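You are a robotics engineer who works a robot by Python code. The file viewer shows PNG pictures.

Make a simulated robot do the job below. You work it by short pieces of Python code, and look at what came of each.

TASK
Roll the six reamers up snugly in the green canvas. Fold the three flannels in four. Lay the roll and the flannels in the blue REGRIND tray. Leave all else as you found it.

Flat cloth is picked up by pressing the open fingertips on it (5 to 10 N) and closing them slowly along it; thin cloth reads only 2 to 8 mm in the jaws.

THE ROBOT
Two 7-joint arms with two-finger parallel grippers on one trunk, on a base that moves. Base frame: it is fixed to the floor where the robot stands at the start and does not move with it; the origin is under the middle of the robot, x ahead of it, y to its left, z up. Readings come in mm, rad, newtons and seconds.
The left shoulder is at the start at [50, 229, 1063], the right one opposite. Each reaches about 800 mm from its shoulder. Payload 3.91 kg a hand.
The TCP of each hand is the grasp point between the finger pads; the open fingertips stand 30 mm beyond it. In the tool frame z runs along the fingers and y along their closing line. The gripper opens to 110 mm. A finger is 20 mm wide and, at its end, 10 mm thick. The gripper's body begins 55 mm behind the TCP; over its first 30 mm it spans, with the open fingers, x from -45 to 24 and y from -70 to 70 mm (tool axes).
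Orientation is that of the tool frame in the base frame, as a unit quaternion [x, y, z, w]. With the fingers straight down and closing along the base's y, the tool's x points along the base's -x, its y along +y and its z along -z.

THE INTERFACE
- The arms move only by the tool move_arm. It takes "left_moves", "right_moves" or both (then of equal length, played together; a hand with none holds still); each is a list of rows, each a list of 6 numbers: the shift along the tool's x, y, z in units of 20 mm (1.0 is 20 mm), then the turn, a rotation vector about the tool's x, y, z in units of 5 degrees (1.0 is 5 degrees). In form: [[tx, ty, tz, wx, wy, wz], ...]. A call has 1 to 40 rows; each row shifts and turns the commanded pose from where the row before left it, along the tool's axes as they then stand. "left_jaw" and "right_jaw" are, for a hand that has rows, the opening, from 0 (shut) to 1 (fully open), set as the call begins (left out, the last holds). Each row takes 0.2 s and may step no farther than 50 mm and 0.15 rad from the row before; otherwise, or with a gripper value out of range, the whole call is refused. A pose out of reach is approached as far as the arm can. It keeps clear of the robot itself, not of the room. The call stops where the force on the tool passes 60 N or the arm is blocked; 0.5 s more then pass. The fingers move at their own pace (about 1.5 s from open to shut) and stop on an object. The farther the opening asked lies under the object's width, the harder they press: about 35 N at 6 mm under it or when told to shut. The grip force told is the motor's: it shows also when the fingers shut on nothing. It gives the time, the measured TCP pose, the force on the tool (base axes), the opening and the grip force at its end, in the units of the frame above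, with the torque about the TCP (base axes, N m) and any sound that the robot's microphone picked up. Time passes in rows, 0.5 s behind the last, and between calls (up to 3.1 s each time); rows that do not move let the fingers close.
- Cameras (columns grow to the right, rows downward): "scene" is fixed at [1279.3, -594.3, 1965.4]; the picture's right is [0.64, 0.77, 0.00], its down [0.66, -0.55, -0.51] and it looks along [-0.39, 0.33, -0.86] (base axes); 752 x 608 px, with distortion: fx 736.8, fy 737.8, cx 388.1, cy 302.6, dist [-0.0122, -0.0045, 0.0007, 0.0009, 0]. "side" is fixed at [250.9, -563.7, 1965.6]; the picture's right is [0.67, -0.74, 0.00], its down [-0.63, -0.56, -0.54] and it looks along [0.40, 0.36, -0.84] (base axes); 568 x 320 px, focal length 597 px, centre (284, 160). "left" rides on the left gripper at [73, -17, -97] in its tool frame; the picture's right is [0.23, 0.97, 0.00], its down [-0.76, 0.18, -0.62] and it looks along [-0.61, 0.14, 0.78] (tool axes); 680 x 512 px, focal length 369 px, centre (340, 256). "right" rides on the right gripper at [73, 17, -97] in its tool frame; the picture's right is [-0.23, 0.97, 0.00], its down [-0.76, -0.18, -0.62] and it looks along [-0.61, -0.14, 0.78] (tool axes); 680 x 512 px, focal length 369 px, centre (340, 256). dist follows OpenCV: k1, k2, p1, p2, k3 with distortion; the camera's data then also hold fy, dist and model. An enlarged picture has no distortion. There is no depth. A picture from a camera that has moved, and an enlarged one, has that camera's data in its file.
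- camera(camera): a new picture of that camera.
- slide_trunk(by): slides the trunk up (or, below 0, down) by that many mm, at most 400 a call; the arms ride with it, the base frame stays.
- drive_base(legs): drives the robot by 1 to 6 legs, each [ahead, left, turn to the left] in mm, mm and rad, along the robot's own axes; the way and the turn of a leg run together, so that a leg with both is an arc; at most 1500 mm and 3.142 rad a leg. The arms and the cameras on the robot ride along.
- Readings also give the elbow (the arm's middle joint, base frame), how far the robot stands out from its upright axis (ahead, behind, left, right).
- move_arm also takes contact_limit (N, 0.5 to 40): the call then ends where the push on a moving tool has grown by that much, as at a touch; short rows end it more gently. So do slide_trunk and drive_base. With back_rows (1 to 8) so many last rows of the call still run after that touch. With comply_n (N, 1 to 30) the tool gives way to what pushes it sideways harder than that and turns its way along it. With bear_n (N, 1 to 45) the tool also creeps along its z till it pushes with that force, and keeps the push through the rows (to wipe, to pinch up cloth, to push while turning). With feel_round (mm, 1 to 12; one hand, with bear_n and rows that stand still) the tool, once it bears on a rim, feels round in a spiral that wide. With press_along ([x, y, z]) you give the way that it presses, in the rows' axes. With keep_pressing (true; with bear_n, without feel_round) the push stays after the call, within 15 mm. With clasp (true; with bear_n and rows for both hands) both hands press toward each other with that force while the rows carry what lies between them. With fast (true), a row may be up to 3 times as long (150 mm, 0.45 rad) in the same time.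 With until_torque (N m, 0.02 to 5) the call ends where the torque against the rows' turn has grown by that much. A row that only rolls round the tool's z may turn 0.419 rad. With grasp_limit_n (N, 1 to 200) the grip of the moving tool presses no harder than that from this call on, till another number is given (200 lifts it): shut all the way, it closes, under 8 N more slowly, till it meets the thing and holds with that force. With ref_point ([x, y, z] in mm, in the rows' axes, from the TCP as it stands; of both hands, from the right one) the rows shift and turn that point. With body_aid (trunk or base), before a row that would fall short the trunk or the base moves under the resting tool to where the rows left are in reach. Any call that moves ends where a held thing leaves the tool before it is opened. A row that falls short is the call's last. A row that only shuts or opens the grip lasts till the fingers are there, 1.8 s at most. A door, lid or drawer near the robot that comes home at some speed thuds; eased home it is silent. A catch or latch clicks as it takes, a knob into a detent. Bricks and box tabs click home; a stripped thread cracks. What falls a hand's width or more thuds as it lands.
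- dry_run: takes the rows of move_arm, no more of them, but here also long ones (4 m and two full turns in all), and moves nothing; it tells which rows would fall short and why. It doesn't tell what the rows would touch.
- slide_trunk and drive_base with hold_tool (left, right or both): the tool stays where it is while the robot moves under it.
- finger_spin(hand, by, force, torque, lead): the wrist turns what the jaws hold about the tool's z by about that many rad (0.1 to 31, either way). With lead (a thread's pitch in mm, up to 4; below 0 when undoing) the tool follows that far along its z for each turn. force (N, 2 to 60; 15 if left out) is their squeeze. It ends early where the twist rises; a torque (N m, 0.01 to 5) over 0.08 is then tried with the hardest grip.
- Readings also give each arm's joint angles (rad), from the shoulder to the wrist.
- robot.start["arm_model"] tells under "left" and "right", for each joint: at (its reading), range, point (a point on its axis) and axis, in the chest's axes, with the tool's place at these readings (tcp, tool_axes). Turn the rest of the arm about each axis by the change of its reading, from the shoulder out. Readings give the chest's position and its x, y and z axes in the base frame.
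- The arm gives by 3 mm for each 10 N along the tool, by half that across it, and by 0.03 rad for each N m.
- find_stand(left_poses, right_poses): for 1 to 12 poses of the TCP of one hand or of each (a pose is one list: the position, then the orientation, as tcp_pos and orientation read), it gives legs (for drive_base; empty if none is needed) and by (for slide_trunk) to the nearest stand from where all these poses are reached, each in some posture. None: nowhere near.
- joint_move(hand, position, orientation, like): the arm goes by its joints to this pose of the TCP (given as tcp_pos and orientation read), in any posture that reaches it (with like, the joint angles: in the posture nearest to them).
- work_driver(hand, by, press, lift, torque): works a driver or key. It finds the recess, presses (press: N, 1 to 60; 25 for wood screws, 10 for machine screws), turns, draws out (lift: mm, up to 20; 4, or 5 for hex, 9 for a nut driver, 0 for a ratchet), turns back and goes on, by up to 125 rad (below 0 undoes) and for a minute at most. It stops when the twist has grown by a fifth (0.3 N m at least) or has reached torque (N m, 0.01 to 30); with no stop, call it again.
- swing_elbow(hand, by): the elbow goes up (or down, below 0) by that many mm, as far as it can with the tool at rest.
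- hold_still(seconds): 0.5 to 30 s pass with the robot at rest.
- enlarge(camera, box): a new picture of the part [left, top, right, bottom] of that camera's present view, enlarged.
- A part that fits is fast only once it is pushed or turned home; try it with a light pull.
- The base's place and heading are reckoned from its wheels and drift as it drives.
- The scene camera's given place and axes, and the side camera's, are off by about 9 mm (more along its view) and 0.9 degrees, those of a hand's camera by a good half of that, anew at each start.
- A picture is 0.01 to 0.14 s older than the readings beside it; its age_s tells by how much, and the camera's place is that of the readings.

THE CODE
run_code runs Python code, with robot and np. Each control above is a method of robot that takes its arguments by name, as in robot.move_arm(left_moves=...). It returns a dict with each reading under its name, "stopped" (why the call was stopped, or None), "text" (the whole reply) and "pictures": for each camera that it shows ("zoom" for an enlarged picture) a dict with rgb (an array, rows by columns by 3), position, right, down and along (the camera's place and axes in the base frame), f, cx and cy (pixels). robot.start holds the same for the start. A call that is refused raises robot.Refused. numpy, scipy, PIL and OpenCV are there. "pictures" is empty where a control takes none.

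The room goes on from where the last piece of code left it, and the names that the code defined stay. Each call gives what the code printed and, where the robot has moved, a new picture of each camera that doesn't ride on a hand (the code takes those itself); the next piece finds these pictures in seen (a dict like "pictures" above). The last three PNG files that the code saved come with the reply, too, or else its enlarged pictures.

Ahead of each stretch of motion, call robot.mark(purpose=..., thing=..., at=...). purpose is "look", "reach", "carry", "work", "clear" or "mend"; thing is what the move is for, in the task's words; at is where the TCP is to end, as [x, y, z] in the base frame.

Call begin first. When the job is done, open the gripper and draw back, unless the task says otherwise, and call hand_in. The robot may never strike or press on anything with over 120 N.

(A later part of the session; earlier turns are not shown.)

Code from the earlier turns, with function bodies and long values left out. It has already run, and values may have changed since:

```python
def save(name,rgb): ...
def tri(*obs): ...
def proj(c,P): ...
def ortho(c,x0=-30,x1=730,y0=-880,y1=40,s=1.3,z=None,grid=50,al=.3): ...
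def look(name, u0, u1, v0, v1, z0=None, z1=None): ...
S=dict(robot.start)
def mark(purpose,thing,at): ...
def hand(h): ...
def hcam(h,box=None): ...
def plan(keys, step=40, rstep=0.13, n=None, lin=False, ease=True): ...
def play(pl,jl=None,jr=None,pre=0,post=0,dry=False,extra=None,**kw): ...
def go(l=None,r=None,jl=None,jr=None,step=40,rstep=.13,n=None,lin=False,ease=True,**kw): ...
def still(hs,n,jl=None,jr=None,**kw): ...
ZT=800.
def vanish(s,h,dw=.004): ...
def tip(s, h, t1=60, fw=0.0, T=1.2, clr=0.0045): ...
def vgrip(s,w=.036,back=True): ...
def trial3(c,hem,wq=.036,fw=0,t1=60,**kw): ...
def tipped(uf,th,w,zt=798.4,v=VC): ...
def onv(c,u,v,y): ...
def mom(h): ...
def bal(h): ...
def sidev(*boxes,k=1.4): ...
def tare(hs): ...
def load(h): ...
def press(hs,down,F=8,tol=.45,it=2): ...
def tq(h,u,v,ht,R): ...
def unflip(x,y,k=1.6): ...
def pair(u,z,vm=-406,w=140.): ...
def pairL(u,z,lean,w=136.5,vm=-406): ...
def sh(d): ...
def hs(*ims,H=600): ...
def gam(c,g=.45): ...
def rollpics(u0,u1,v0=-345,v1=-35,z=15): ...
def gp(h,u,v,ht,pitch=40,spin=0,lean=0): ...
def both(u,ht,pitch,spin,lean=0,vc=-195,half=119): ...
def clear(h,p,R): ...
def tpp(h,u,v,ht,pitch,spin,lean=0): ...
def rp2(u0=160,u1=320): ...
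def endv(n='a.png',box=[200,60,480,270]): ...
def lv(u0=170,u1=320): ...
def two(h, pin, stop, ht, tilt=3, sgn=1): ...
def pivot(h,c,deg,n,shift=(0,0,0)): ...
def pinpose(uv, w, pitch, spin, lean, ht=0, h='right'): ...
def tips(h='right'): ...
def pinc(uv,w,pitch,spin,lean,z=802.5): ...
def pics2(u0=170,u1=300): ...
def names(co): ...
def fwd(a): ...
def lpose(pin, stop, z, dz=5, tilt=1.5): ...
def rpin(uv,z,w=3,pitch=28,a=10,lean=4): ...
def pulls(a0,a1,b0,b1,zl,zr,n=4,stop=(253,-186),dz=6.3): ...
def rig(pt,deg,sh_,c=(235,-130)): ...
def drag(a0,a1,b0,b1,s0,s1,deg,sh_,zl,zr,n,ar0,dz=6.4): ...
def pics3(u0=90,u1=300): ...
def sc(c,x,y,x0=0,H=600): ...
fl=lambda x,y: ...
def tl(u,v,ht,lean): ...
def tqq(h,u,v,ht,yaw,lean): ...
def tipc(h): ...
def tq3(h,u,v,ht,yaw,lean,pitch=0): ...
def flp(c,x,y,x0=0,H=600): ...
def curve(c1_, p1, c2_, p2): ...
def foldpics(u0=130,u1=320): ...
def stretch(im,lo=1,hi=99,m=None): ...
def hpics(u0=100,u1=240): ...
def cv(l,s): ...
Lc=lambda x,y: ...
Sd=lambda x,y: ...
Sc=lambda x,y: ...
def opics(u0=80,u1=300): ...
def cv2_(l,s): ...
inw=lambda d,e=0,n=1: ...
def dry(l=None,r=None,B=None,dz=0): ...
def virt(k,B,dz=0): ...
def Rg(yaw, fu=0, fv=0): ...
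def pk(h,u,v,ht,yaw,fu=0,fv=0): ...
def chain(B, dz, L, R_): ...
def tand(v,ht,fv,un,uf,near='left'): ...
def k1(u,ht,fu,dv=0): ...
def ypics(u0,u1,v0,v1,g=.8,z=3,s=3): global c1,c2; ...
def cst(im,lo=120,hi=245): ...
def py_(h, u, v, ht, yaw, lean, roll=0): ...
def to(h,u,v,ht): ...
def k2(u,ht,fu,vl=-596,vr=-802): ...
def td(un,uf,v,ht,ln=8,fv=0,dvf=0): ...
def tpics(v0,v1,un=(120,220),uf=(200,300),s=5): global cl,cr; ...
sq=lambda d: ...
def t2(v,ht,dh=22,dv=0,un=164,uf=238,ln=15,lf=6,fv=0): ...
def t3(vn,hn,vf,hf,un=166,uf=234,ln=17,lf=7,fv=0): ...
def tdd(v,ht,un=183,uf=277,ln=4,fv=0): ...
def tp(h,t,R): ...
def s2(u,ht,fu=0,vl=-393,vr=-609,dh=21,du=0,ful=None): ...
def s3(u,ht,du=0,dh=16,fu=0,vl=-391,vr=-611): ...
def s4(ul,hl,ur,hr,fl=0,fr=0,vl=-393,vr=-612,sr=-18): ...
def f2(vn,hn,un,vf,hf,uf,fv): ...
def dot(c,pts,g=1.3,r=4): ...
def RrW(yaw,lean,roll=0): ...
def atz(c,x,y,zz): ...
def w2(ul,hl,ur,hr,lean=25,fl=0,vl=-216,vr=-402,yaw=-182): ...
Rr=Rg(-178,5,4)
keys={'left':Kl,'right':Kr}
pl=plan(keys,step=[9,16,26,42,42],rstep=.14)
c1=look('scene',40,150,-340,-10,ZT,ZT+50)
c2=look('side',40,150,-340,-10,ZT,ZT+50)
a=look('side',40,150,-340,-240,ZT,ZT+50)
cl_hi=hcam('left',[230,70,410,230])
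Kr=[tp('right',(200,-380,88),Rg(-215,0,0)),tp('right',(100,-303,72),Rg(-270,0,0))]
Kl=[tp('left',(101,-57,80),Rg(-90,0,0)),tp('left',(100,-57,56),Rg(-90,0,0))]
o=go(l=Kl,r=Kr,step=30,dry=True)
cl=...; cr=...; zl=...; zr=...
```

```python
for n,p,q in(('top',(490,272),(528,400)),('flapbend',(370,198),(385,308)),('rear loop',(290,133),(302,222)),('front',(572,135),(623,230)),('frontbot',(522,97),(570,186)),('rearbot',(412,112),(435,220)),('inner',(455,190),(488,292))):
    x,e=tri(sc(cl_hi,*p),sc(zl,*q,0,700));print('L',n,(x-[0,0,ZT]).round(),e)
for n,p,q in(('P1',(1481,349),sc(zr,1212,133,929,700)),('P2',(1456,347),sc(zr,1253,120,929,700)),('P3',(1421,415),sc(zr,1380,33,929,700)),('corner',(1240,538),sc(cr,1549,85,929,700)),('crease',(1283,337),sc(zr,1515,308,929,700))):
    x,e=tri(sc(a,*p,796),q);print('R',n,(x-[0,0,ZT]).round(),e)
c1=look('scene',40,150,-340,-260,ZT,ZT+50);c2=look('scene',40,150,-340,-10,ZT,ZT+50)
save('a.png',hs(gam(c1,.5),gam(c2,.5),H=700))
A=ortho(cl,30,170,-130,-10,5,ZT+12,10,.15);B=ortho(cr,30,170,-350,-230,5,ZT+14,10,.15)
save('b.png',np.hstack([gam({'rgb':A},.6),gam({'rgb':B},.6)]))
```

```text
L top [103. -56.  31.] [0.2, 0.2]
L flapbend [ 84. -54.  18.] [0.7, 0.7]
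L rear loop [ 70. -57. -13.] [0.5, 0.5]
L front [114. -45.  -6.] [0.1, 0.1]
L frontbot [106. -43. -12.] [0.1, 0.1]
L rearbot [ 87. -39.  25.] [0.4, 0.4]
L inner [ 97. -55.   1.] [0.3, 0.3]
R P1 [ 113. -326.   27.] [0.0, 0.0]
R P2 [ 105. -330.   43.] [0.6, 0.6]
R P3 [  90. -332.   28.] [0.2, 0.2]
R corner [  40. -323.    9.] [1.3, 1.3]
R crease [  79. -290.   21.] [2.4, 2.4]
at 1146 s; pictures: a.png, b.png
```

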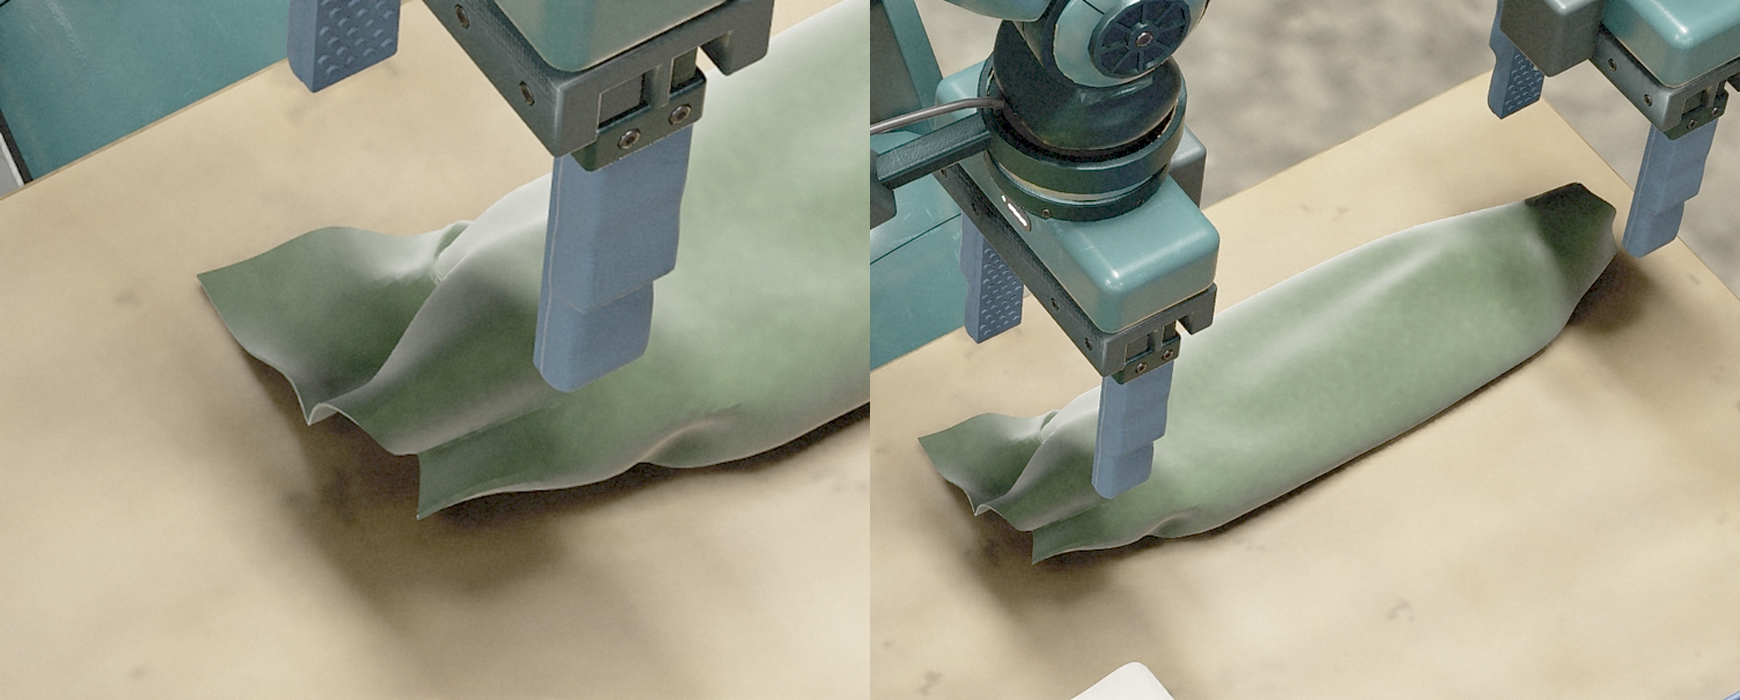

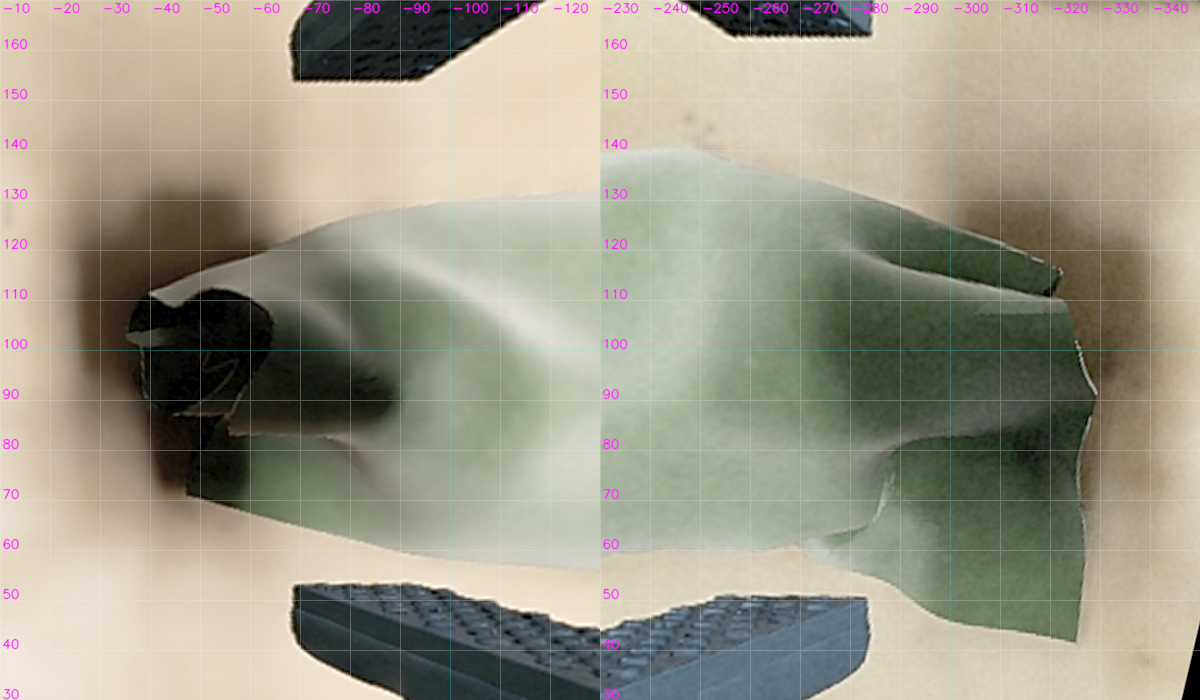

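```python
c1=look('scene',60,140,-100,-10,ZT,ZT+60)
import cv2
def epi(cA,pts,cB,g=.5,H=700,hs_=range(0,71,10)):
    im=hs(gam(cB,g),H=H).copy();k=H/cB['rgb'].shape[0]
    for i,q in enumerate(pts):
        P=np.array([atz(*q,ZT+h) for h in hs_]);uv=proj(cB,P)*k
        col=[(255,0,0),(0,0,255),(255,0,255),(255,255,0),(0,255,255),(255,128,0),(255,255,255)][i%7]
        for (x,y),h in zip(uv,hs_):
            cv2.circle(im,(int(x),int(y)),2,col,-1)
            if h%20==0: cv2.putText(im,str(h),(int(x)+3,int(y)),0,.35,col,1)
    return im
pts=[sc(zl,*q,0,700) for q in((528,400),(385,308),(302,222),(623,230),(570,186),(435,220),(488,292))]
save('a.png',epi(zl,pts,c1,H=900))
for q in pts: print([ (atz(*q,ZT+h)[:2]).round().tolist() for h in(0,20,40,60)])
```

```text
[[106.0, -71.0], [104.0, -61.0], [101.0, -51.0], [98.0, -42.0]]
[[83.0, -61.0], [83.0, -53.0], [83.0, -44.0], [83.0, -35.0]]
[[70.0, -52.0], [72.0, -44.0], [73.0, -37.0], [74.0, -29.0]]
[[113.0, -43.0], [110.0, -36.0], [106.0, -30.0], [103.0, -23.0]]
[[104.0, -39.0], [102.0, -33.0], [100.0, -27.0], [97.0, -20.0]]
[[88.0, -48.0], [87.0, -40.0], [87.0, -33.0], [86.0, -26.0]]
[[97.0, -56.0], [95.0, -48.0], [94.0, -40.0], [92.0, -32.0]]
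at 1146 s; pictures: a.png
```

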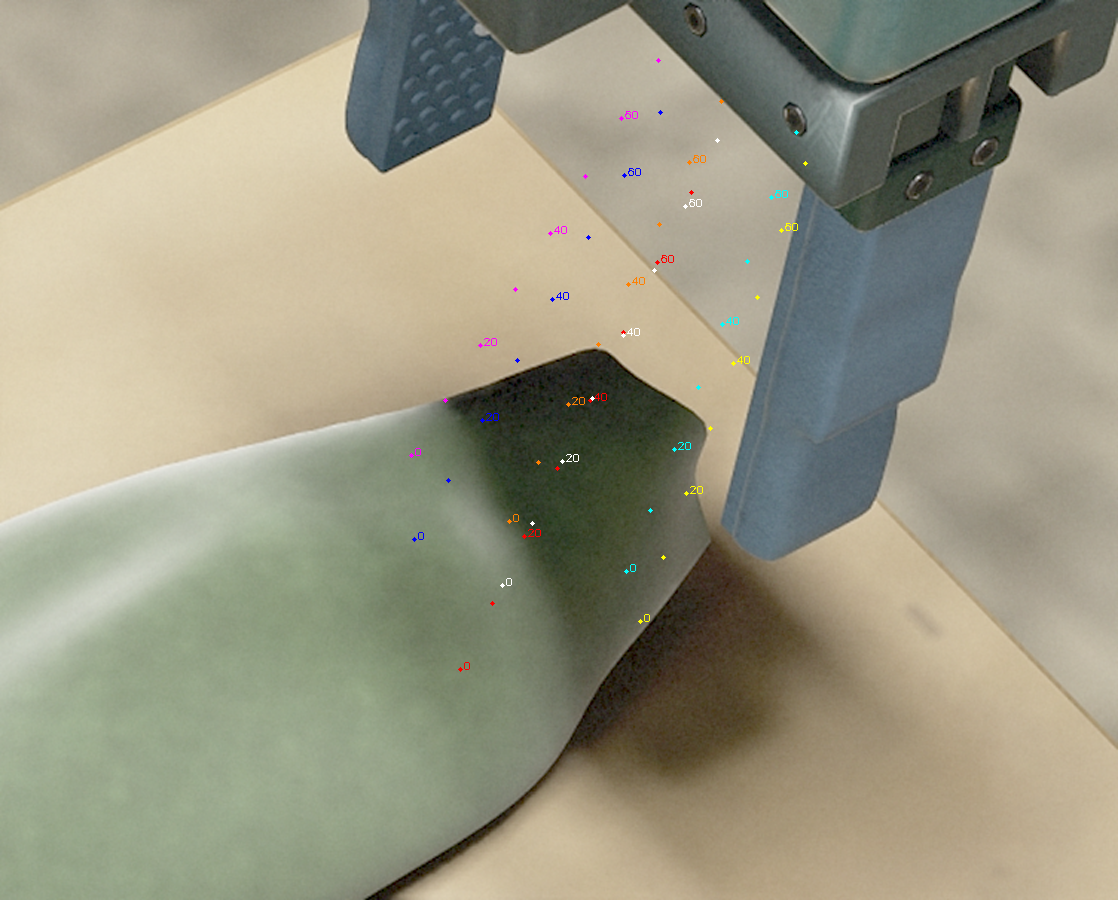

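```python
Kl=[tp('left',(101,-58,8),Rg(-90,0,0))];Kr=[tp('right',(101,-301,8),Rg(-270,0,0))]
mark('reach','roll',Kl[-1][0])
r=go(l=Kl,r=Kr,step=13,jl=56,jr=62)
zl=hcam('left',[220,90,460,300]);zr=hcam('right',[220,90,460,300])
save('a.png',hs(gam(zl,.5),gam(zr,.5),H=700))
print(tipc('left'),tipc('right'))
```

```text
left [101.  -58.2 835.9] z [-0.01, 0.0, -1.0] F [0.4 0.4 0.8] w 55.8 g 0.0
right [ 101.1 -300.1  839.9] z [0.0, 0.0, -1.0] F [-0.4 -0.4  0.5] w 62.1 g 0.1
t 1147.9 ["left joints allow a turn about the tool's z of: [2.443, -3.316]", "right joints allow a turn about the tool's z of: [0.349, -6.283]", 'stops so far: 1']
[100.8 -58.1   7.3] [ 101.2 -300.     7.4]
at 1149 s; pictures: scene, side, a.png
```

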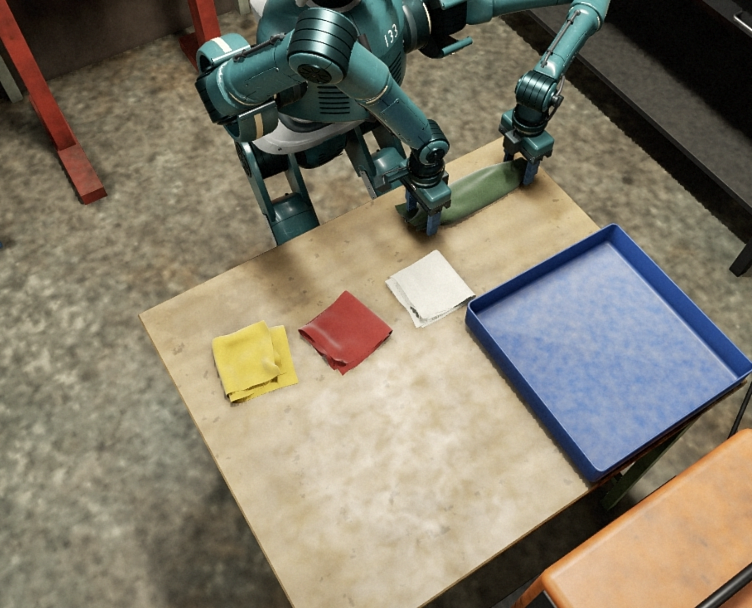

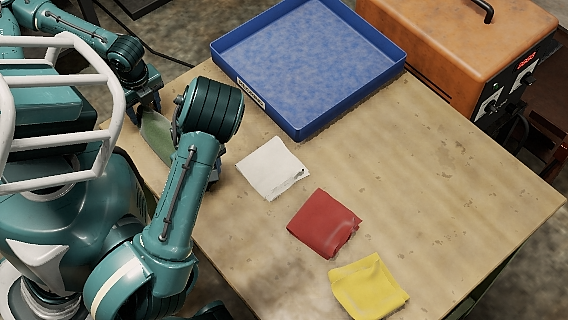

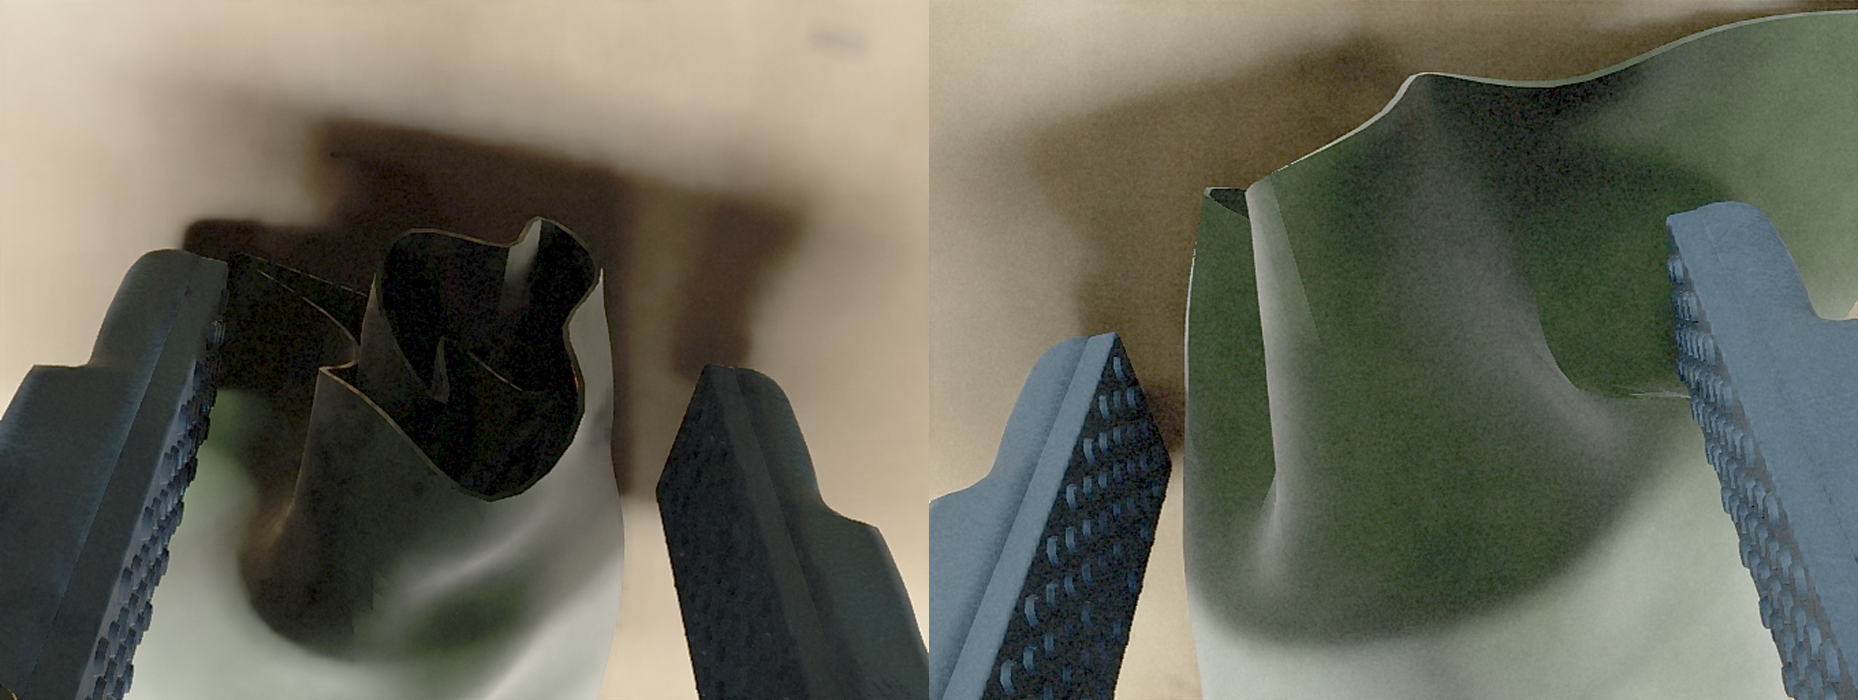

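```python
mark('work','roll',hand('left')[0])
press(['left','right'],6,F=4,it=0)
print(tipc('left'),tipc('right'))
r=still(['left','right'],3,jl=30,jr=32,bear_n=3)
print(tipc('left'),tipc('right'))
zl=hcam('left',[220,90,460,300]);zr=hcam('right',[220,60,460,270])
save('a.png',hs(gam(zl,.5),gam(zr,.5),H=700))
c1=look('scene',40,150,-340,-260,ZT,ZT+50);c2=look('scene',40,150,-340,-10,ZT,ZT+50)
save('b.png',hs(gam(c1,.5),gam(c2,.5),H=700))
```

```text
left [101.2 -58.4 829.9] z [-0.0, 0.0, -1.0] F [0.5 0.5 1.1] w 55.8 g 0.1
right [ 101.4 -300.2  832. ] z [-0.0, 0.01, -1.0] F [-0.3 -0.4  4.1] w 62.1 g 0.0
t 1150.1 ["left joints allow a turn about the tool's z of: [2.443, -3.316]", "right joints allow a turn about the tool's z of: [0.175, -6.283]", 'stops so far: 1']
left balance 0.36 N 0.3 corr 0
right balance -1.08 N 3.6 corr -0.43
[101.1 -58.4   1.3] [ 101.4 -300.    -0.5]
left [100.3 -58.  829.8] z [0.0, -0.0, -1.0] F [0.  0.5 2.9] w 30.0 g 0.0
right [ 101.2 -300.4  832. ] z [-0.0, 0.0, -1.0] F [-0.2 -0.3  2.8] w 32.1 g 0.1
t 1152.1 ["left joints allow a turn about the tool's z of: [2.443, -3.316]", "right joints allow a turn about the tool's z of: [0.175, -6.283]", 'stops so far: 1']
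[100.4 -58.    1.2] [ 101.2 -300.3   -0.5]
at 1154 s; pictures: scene, side, a.png, b.png
```

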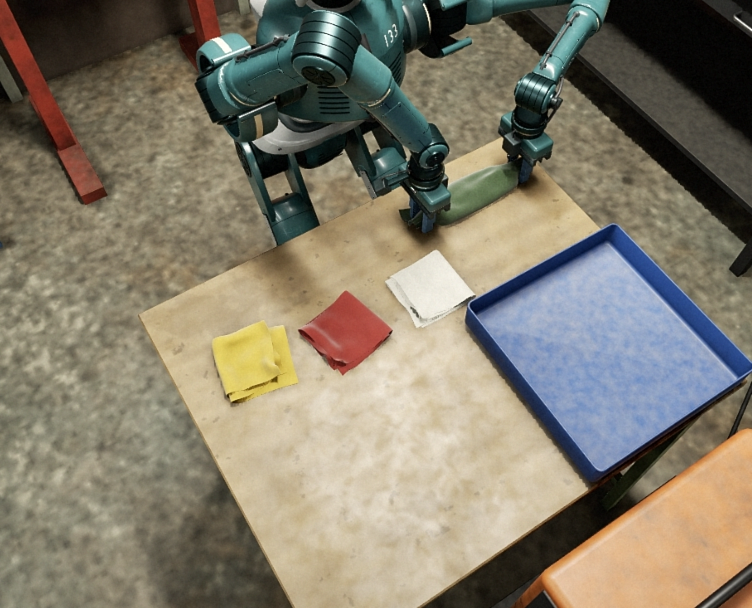

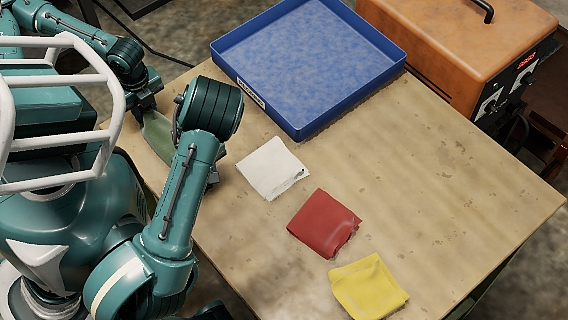

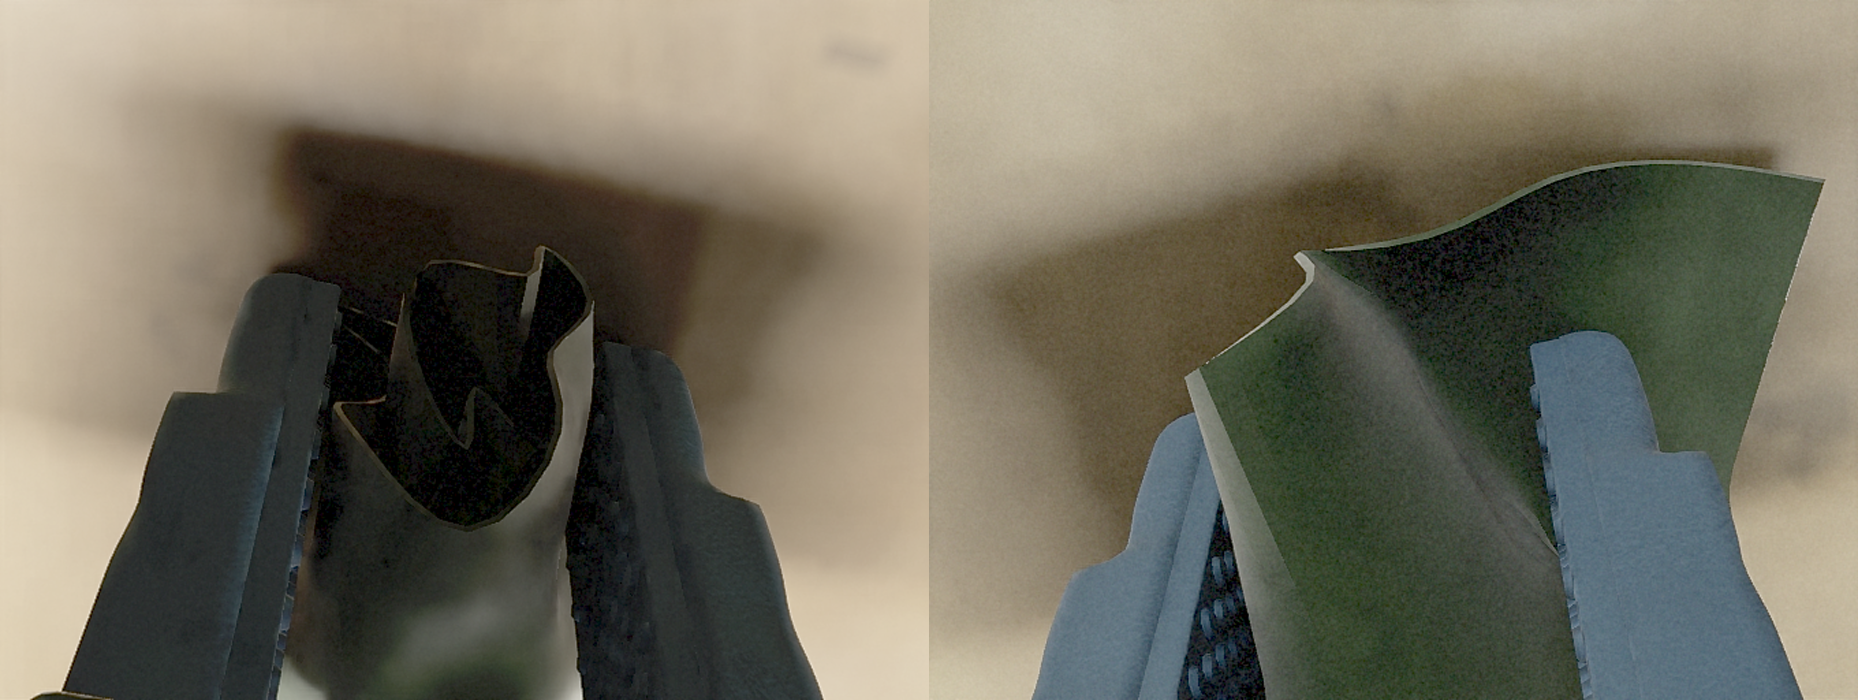

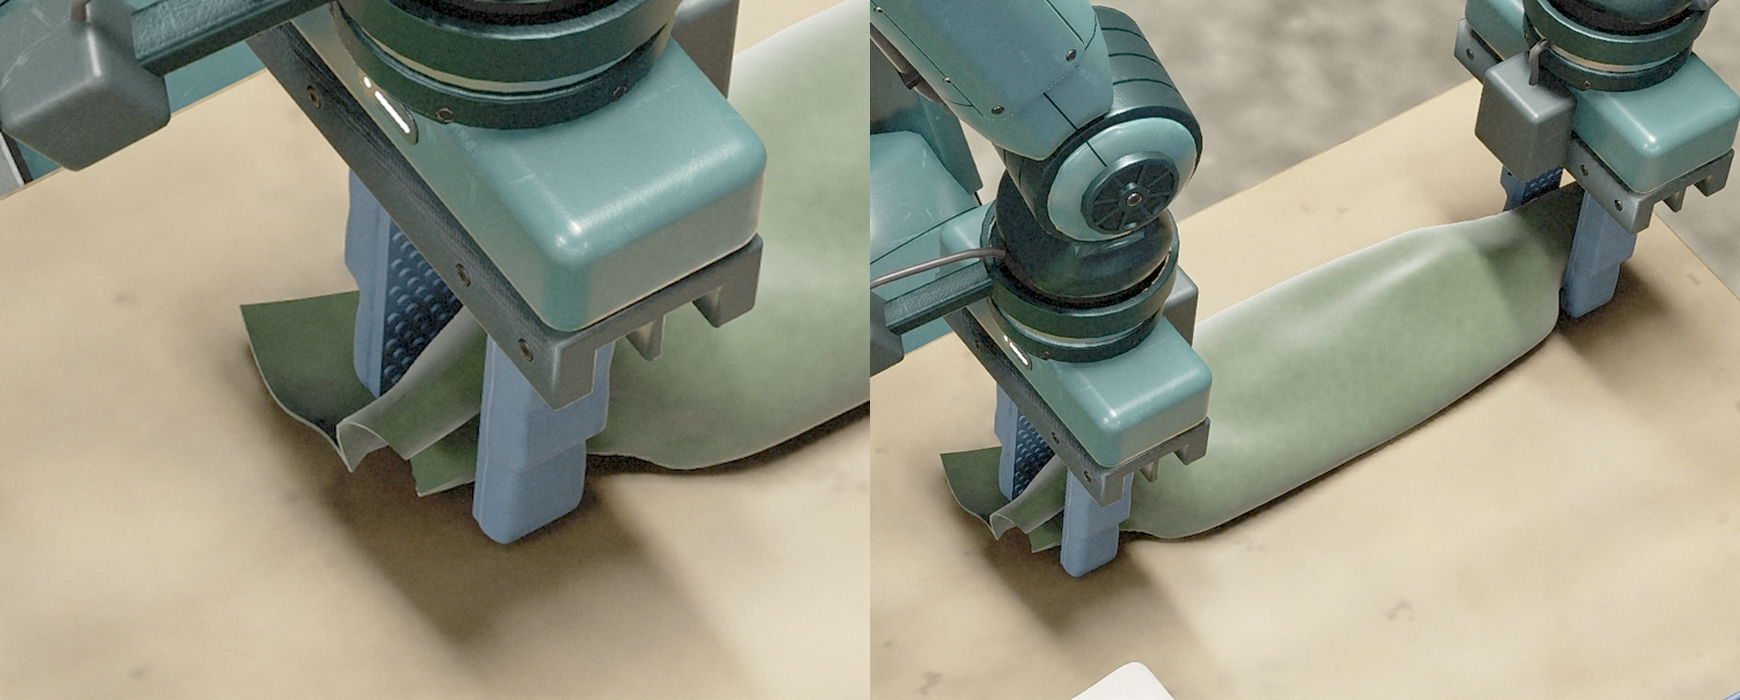

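```python
r=still(['left','right'],5,jl=0,jr=0,bear_n=1.5)
print(tipc('left'),tipc('right'))
zl=hcam('left',[220,90,460,300]);zr=hcam('right',[220,60,460,270])
save('a.png',hs(gam(zl,.5),gam(zr,.5),H=700))
c1=look('scene',40,150,-340,-260,ZT,ZT+50);c2=look('scene',40,150,-340,-10,ZT,ZT+50)
save('b.png',hs(gam(c1,.5),gam(c2,.5),H=700))
```

```text
left [100.6 -58.5 830.1] z [0.0, -0.0, -1.0] F [ 0.6 -0.5  1.7] w 3.9 g 35.1
right [ 101.7 -300.6  832.1] z [-0.0, 0.0, -1.0] F [-0.2  0.9  3.5] w 3.9 g 34.9
t 1159.5 ["left joints allow a turn about the tool's z of: [2.443, -3.316]", "right joints allow a turn about the tool's z of: [0.175, -6.283]", 'stops so far: 1']
[100.7 -58.6   1.5] [ 101.6 -300.4   -0.4]
at 1159 s; pictures: scene, side, a.png, b.png
```

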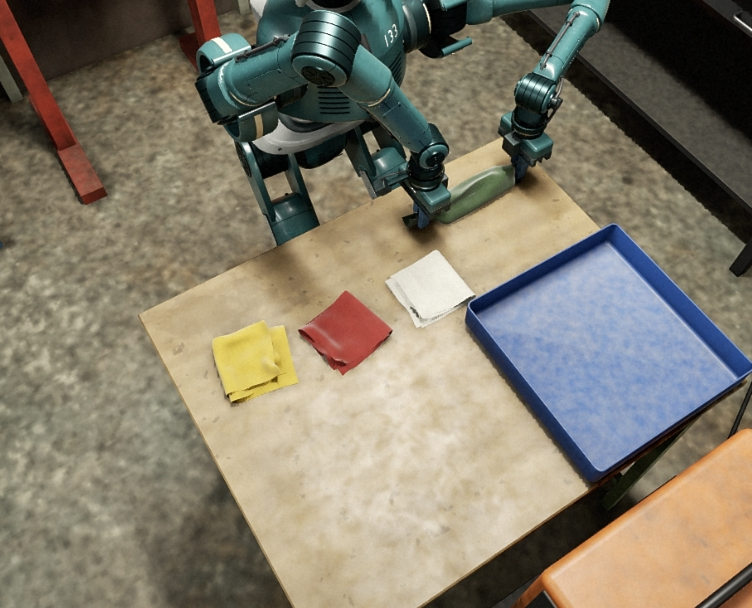

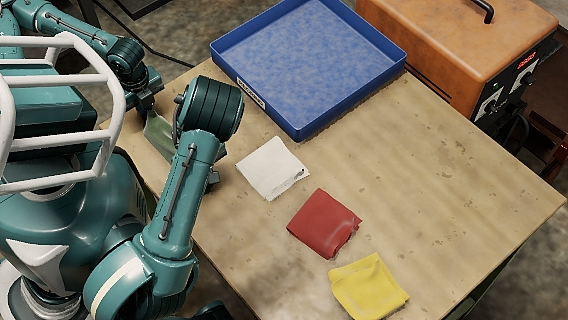

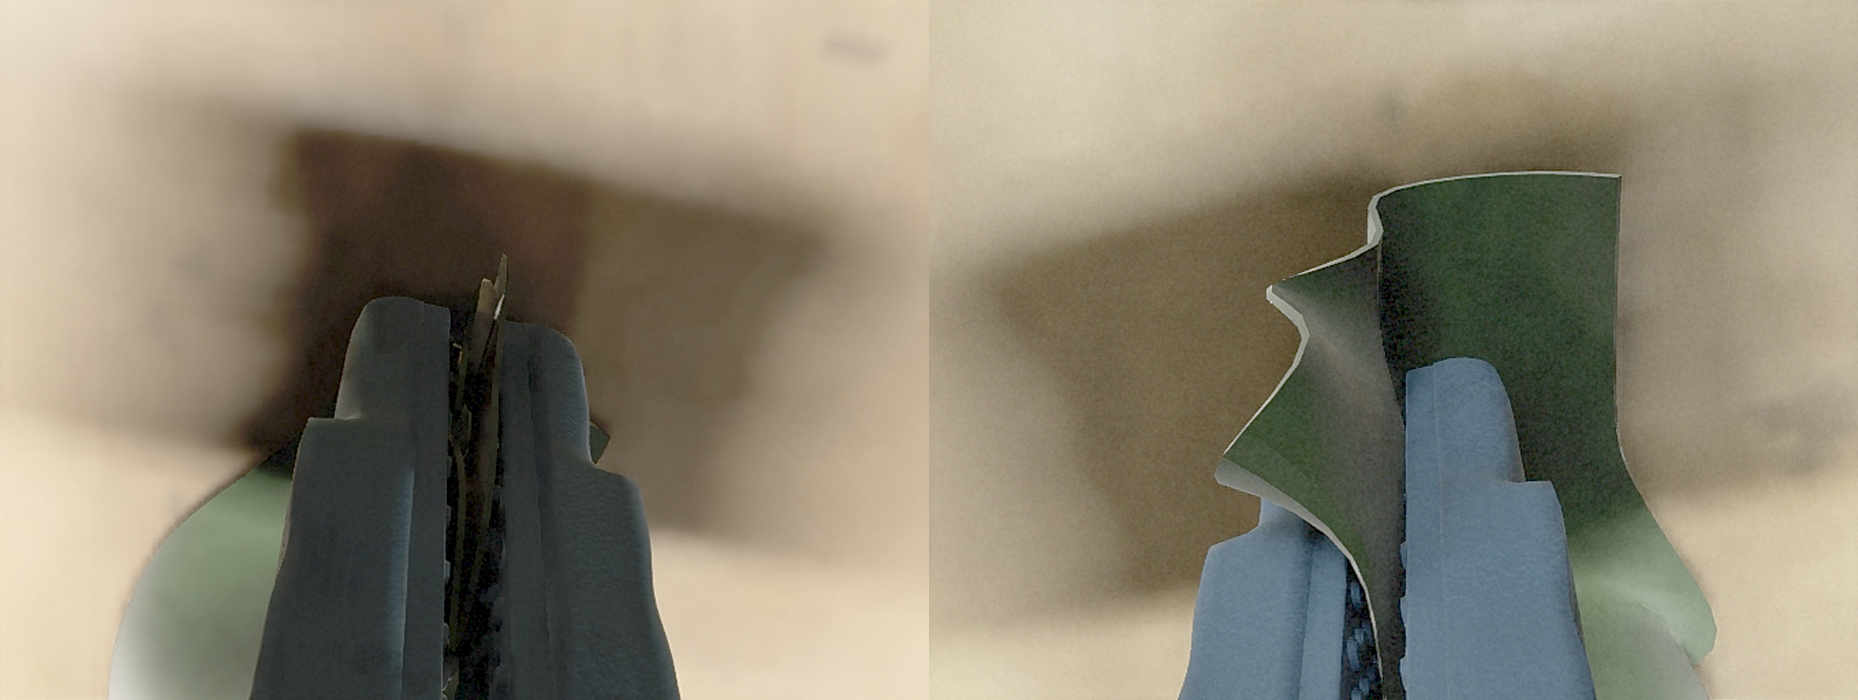

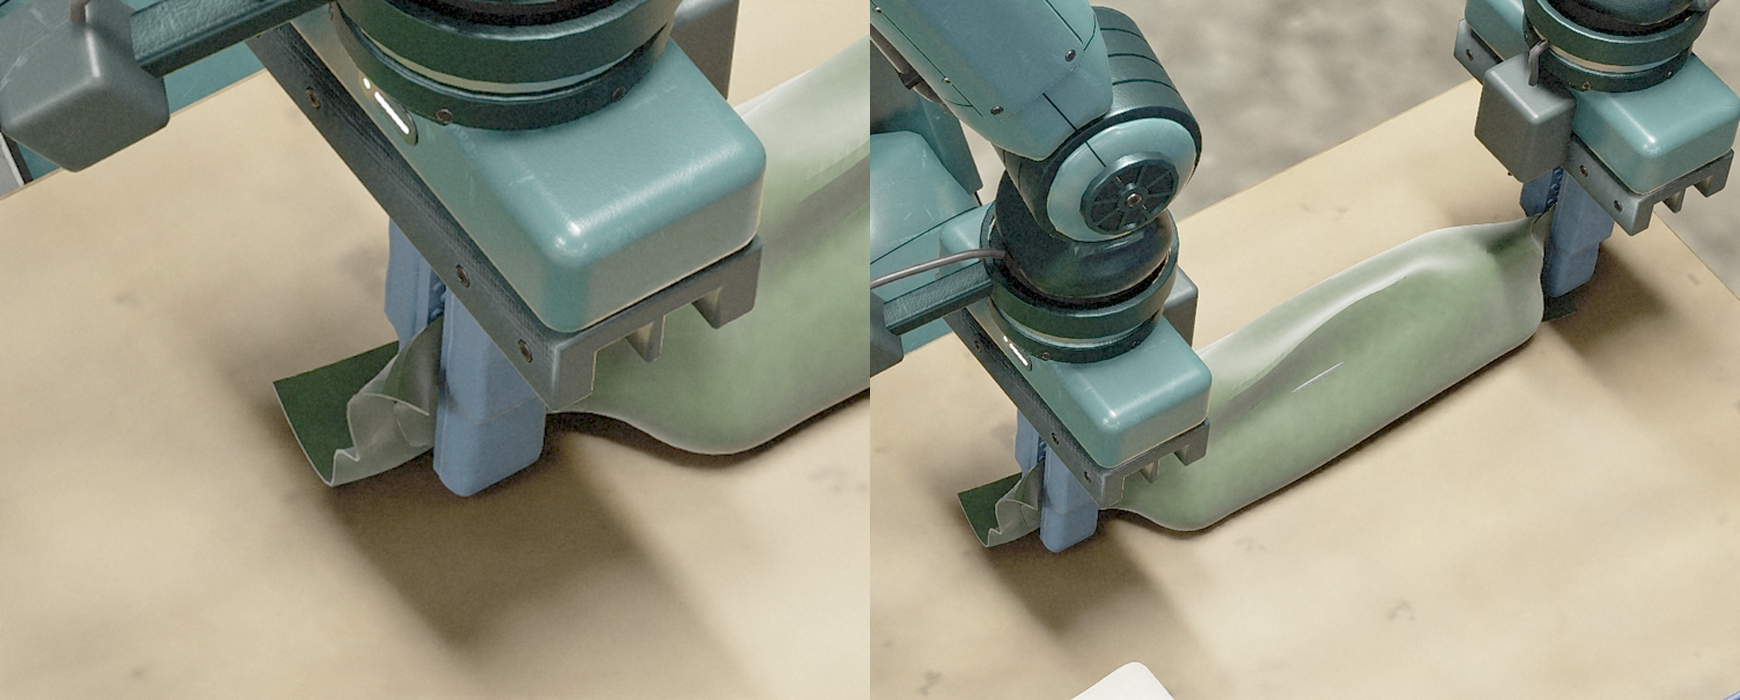

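```python
def rp(u,ht,ln=0,vl=-58.5,vr=-300.5): return tp('left',(u,vl,ht),Rg(-90,ln,0)),tp('right',(u,vr,ht),Rg(-270,ln,0))
K=[rp(101,44)]
mark('carry','roll',K[-1][0][0])
r=go(l=[k[0] for k in K],r=[k[1] for k in K],step=8,post=2)
print(tipc('left'),tipc('right'))
zl=hcam('left',[220,90,460,300]);zr=hcam('right',[220,60,460,270])
save('a.png',hs(gam(zl,.5),gam(zr,.5),H=700))
c1=look('scene',40,150,-340,-260,ZT,ZT+80);c2=look('scene',40,150,-340,-10,ZT,ZT+80)
save('b.png',hs(gam(c1,.5),gam(c2,.5),H=700))
```

```text
left [101.8 -59.3 871.7] z [0.0, 0.01, -1.0] F [ 0.1 -1.9 -3.8] w 3.9 g 35.2
right [ 100.2 -300.   874.4] z [-0.0, 0.0, -1.0] F [-0.   2.2 -4.2] w 3.9 g 35.3
t 1161.3 ["left joints allow a turn about the tool's z of: [2.443, -3.316]", "right joints allow a turn about the tool's z of: [0.349, -6.283]", 'stops so far: 1']
[101.8 -59.1  43.1] [ 100.2 -300.    41.9]
at 1164 s; pictures: scene, side, a.png, b.png
```

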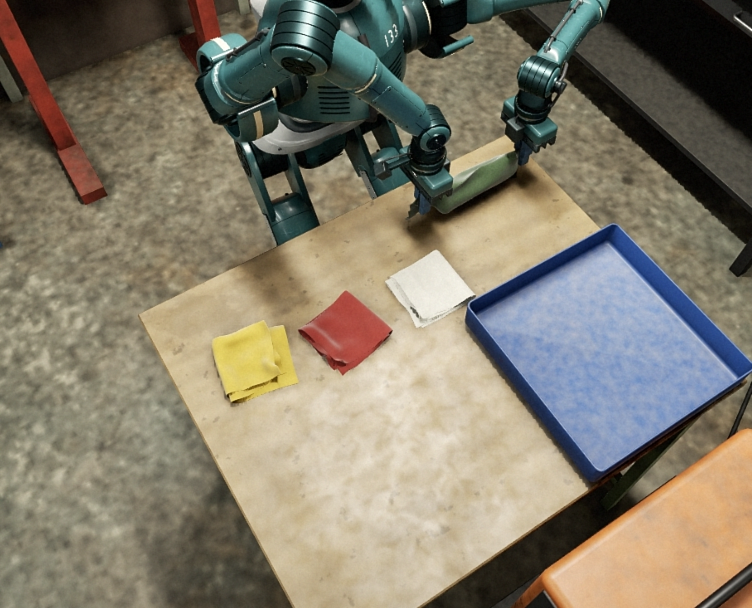

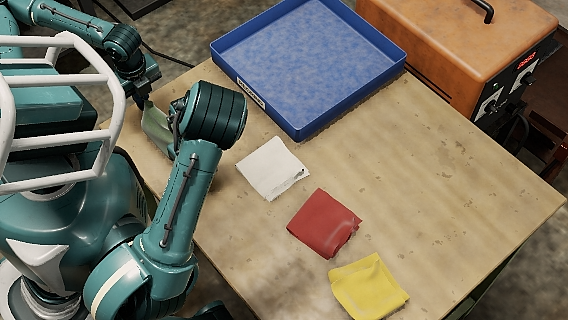

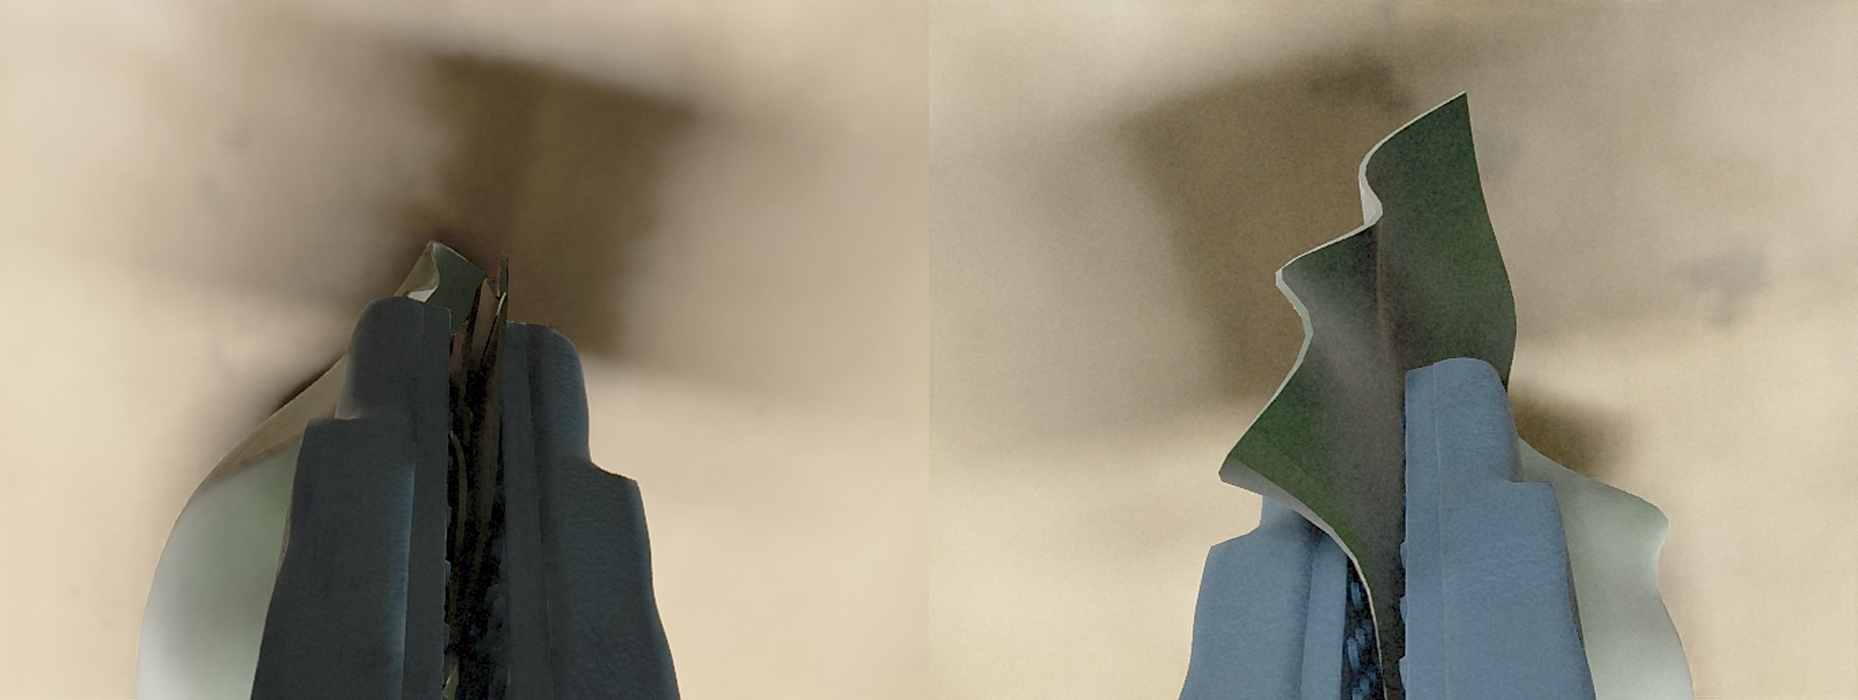

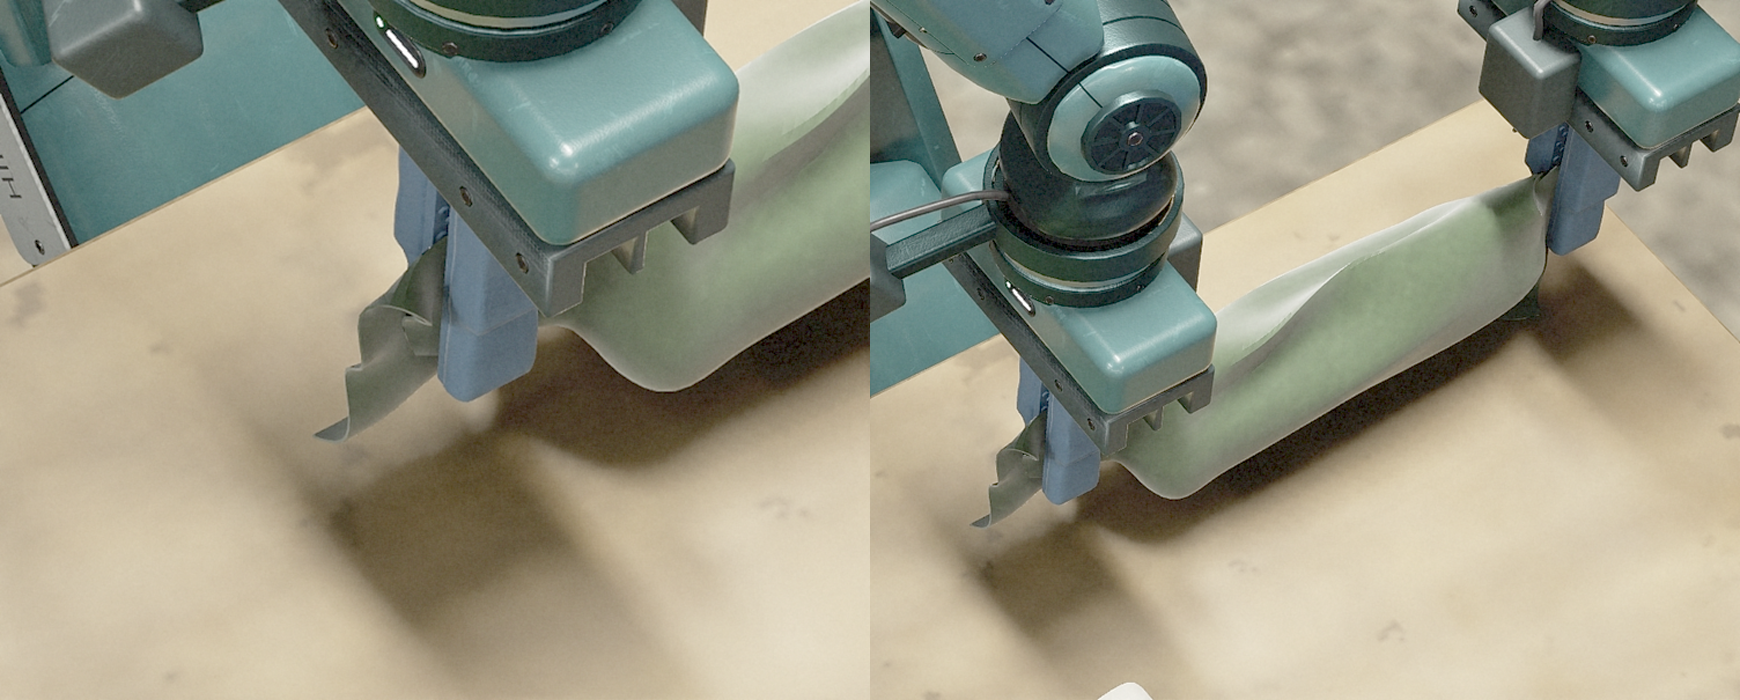

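```python
kv=dict(vl=-66.5,vr=-308.5)
for ln in(-24,-28,-32):
    K=[rp(115,100,0),rp(200,145,-4,-61,-303),rp(340,150,ln*.6,-65,-307),rp(450,135,ln,**kv),rp(482,92,ln,**kv),rp(455,62,ln*.85,**kv),rp(415,42,ln*.55,**kv),rp(366,29,-4,**kv),rp(364,18,-2,**kv)]
    o=go(l=[k[0] for k in K],r=[k[1] for k in K],step=30,dry=True)
```

```text
23 rows: every row is in reach
23 rows: every row is in reach
23 rows: every row is in reach
at 1168 s; pictures: scene, side
```

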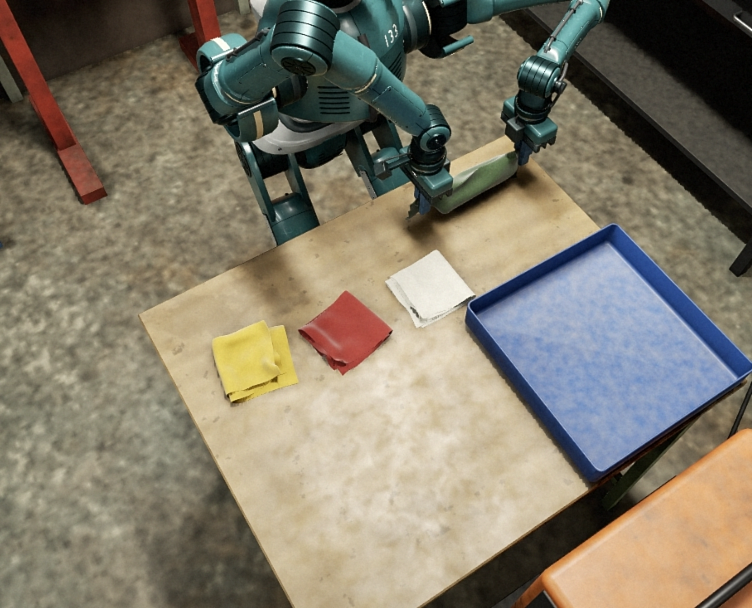

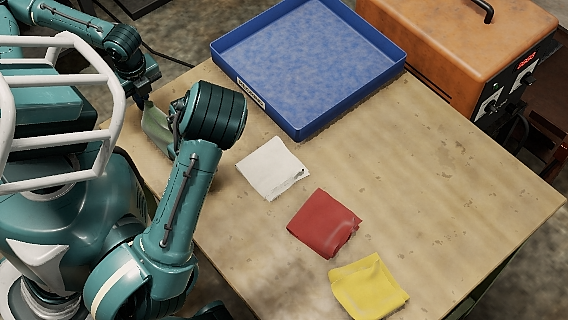

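```python
for ln in(-16,-19,-22,-24):
    K=[rp(115,100,0),rp(200,140,0,-61,-303),rp(340,145,ln*.4,-65,-307),rp(440,132,ln*.9,**kv),rp(474,92,ln,**kv)]
    o=go(l=[k[0] for k in K],r=[k[1] for k in K],step=[14,24,28,22,14],rstep=.06,dry=True)
    if 'every row' in o['text']: break
print(ln)
if 'every row' in o['text']:
    mark('carry','roll',K[-1][0][0])
    r=go(l=[k[0] for k in K],r=[k[1] for k in K],step=[14,24,28,22,14],rstep=.06,post=2)
    print(tipc('left'),tipc('right'))
    cl=hcam('left');cr=hcam('right')
    save('a.png',hs(gam(cl,.6),gam(cr,.6),H=700))
    c1=look('scene',430,520,-340,-40,ZT,ZT+130);c2=look('side',430,520,-340,-40,ZT,ZT+130)
    save('b.png',hs(gam(c1,.6),gam(c2,.6),H=600))
```

```text
25 rows: right hand would fall short: row 24 (row 24: the arm is stretched; short by 13.0 mm and 0.0 rad; no clear posture reaches the last pose from here; it does with the base 100.0 mm ahead and 0.0 to the left; it does with the tool turned by [-0.052, -0.524, 0.0] rad about the base axes; with body_aid the robot looks for a place from which the rows are in reach)
25 rows: every row is in reach
-19
left [465.  -65.4 916.9] z [0.32, -0.0, -0.95] F [ 0.3 -2.  -3.2] w 3.9 g 35.6
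right [ 464.6 -309.7  923.3] z [0.33, -0.0, -0.94] F [-0.2  2.4 -4. ] w 3.6 g 35.0
t 1177.2 ["left joints allow a turn about the tool's z of: [1.745, -4.014]", "right joints allow a turn about the tool's z of: [0.698, -5.236]", 'stops so far: 1']
[474.5 -65.5  89.9] [ 474.4 -309.8   92.5]
at 1179 s; pictures: scene, side, a.png, b.png
```

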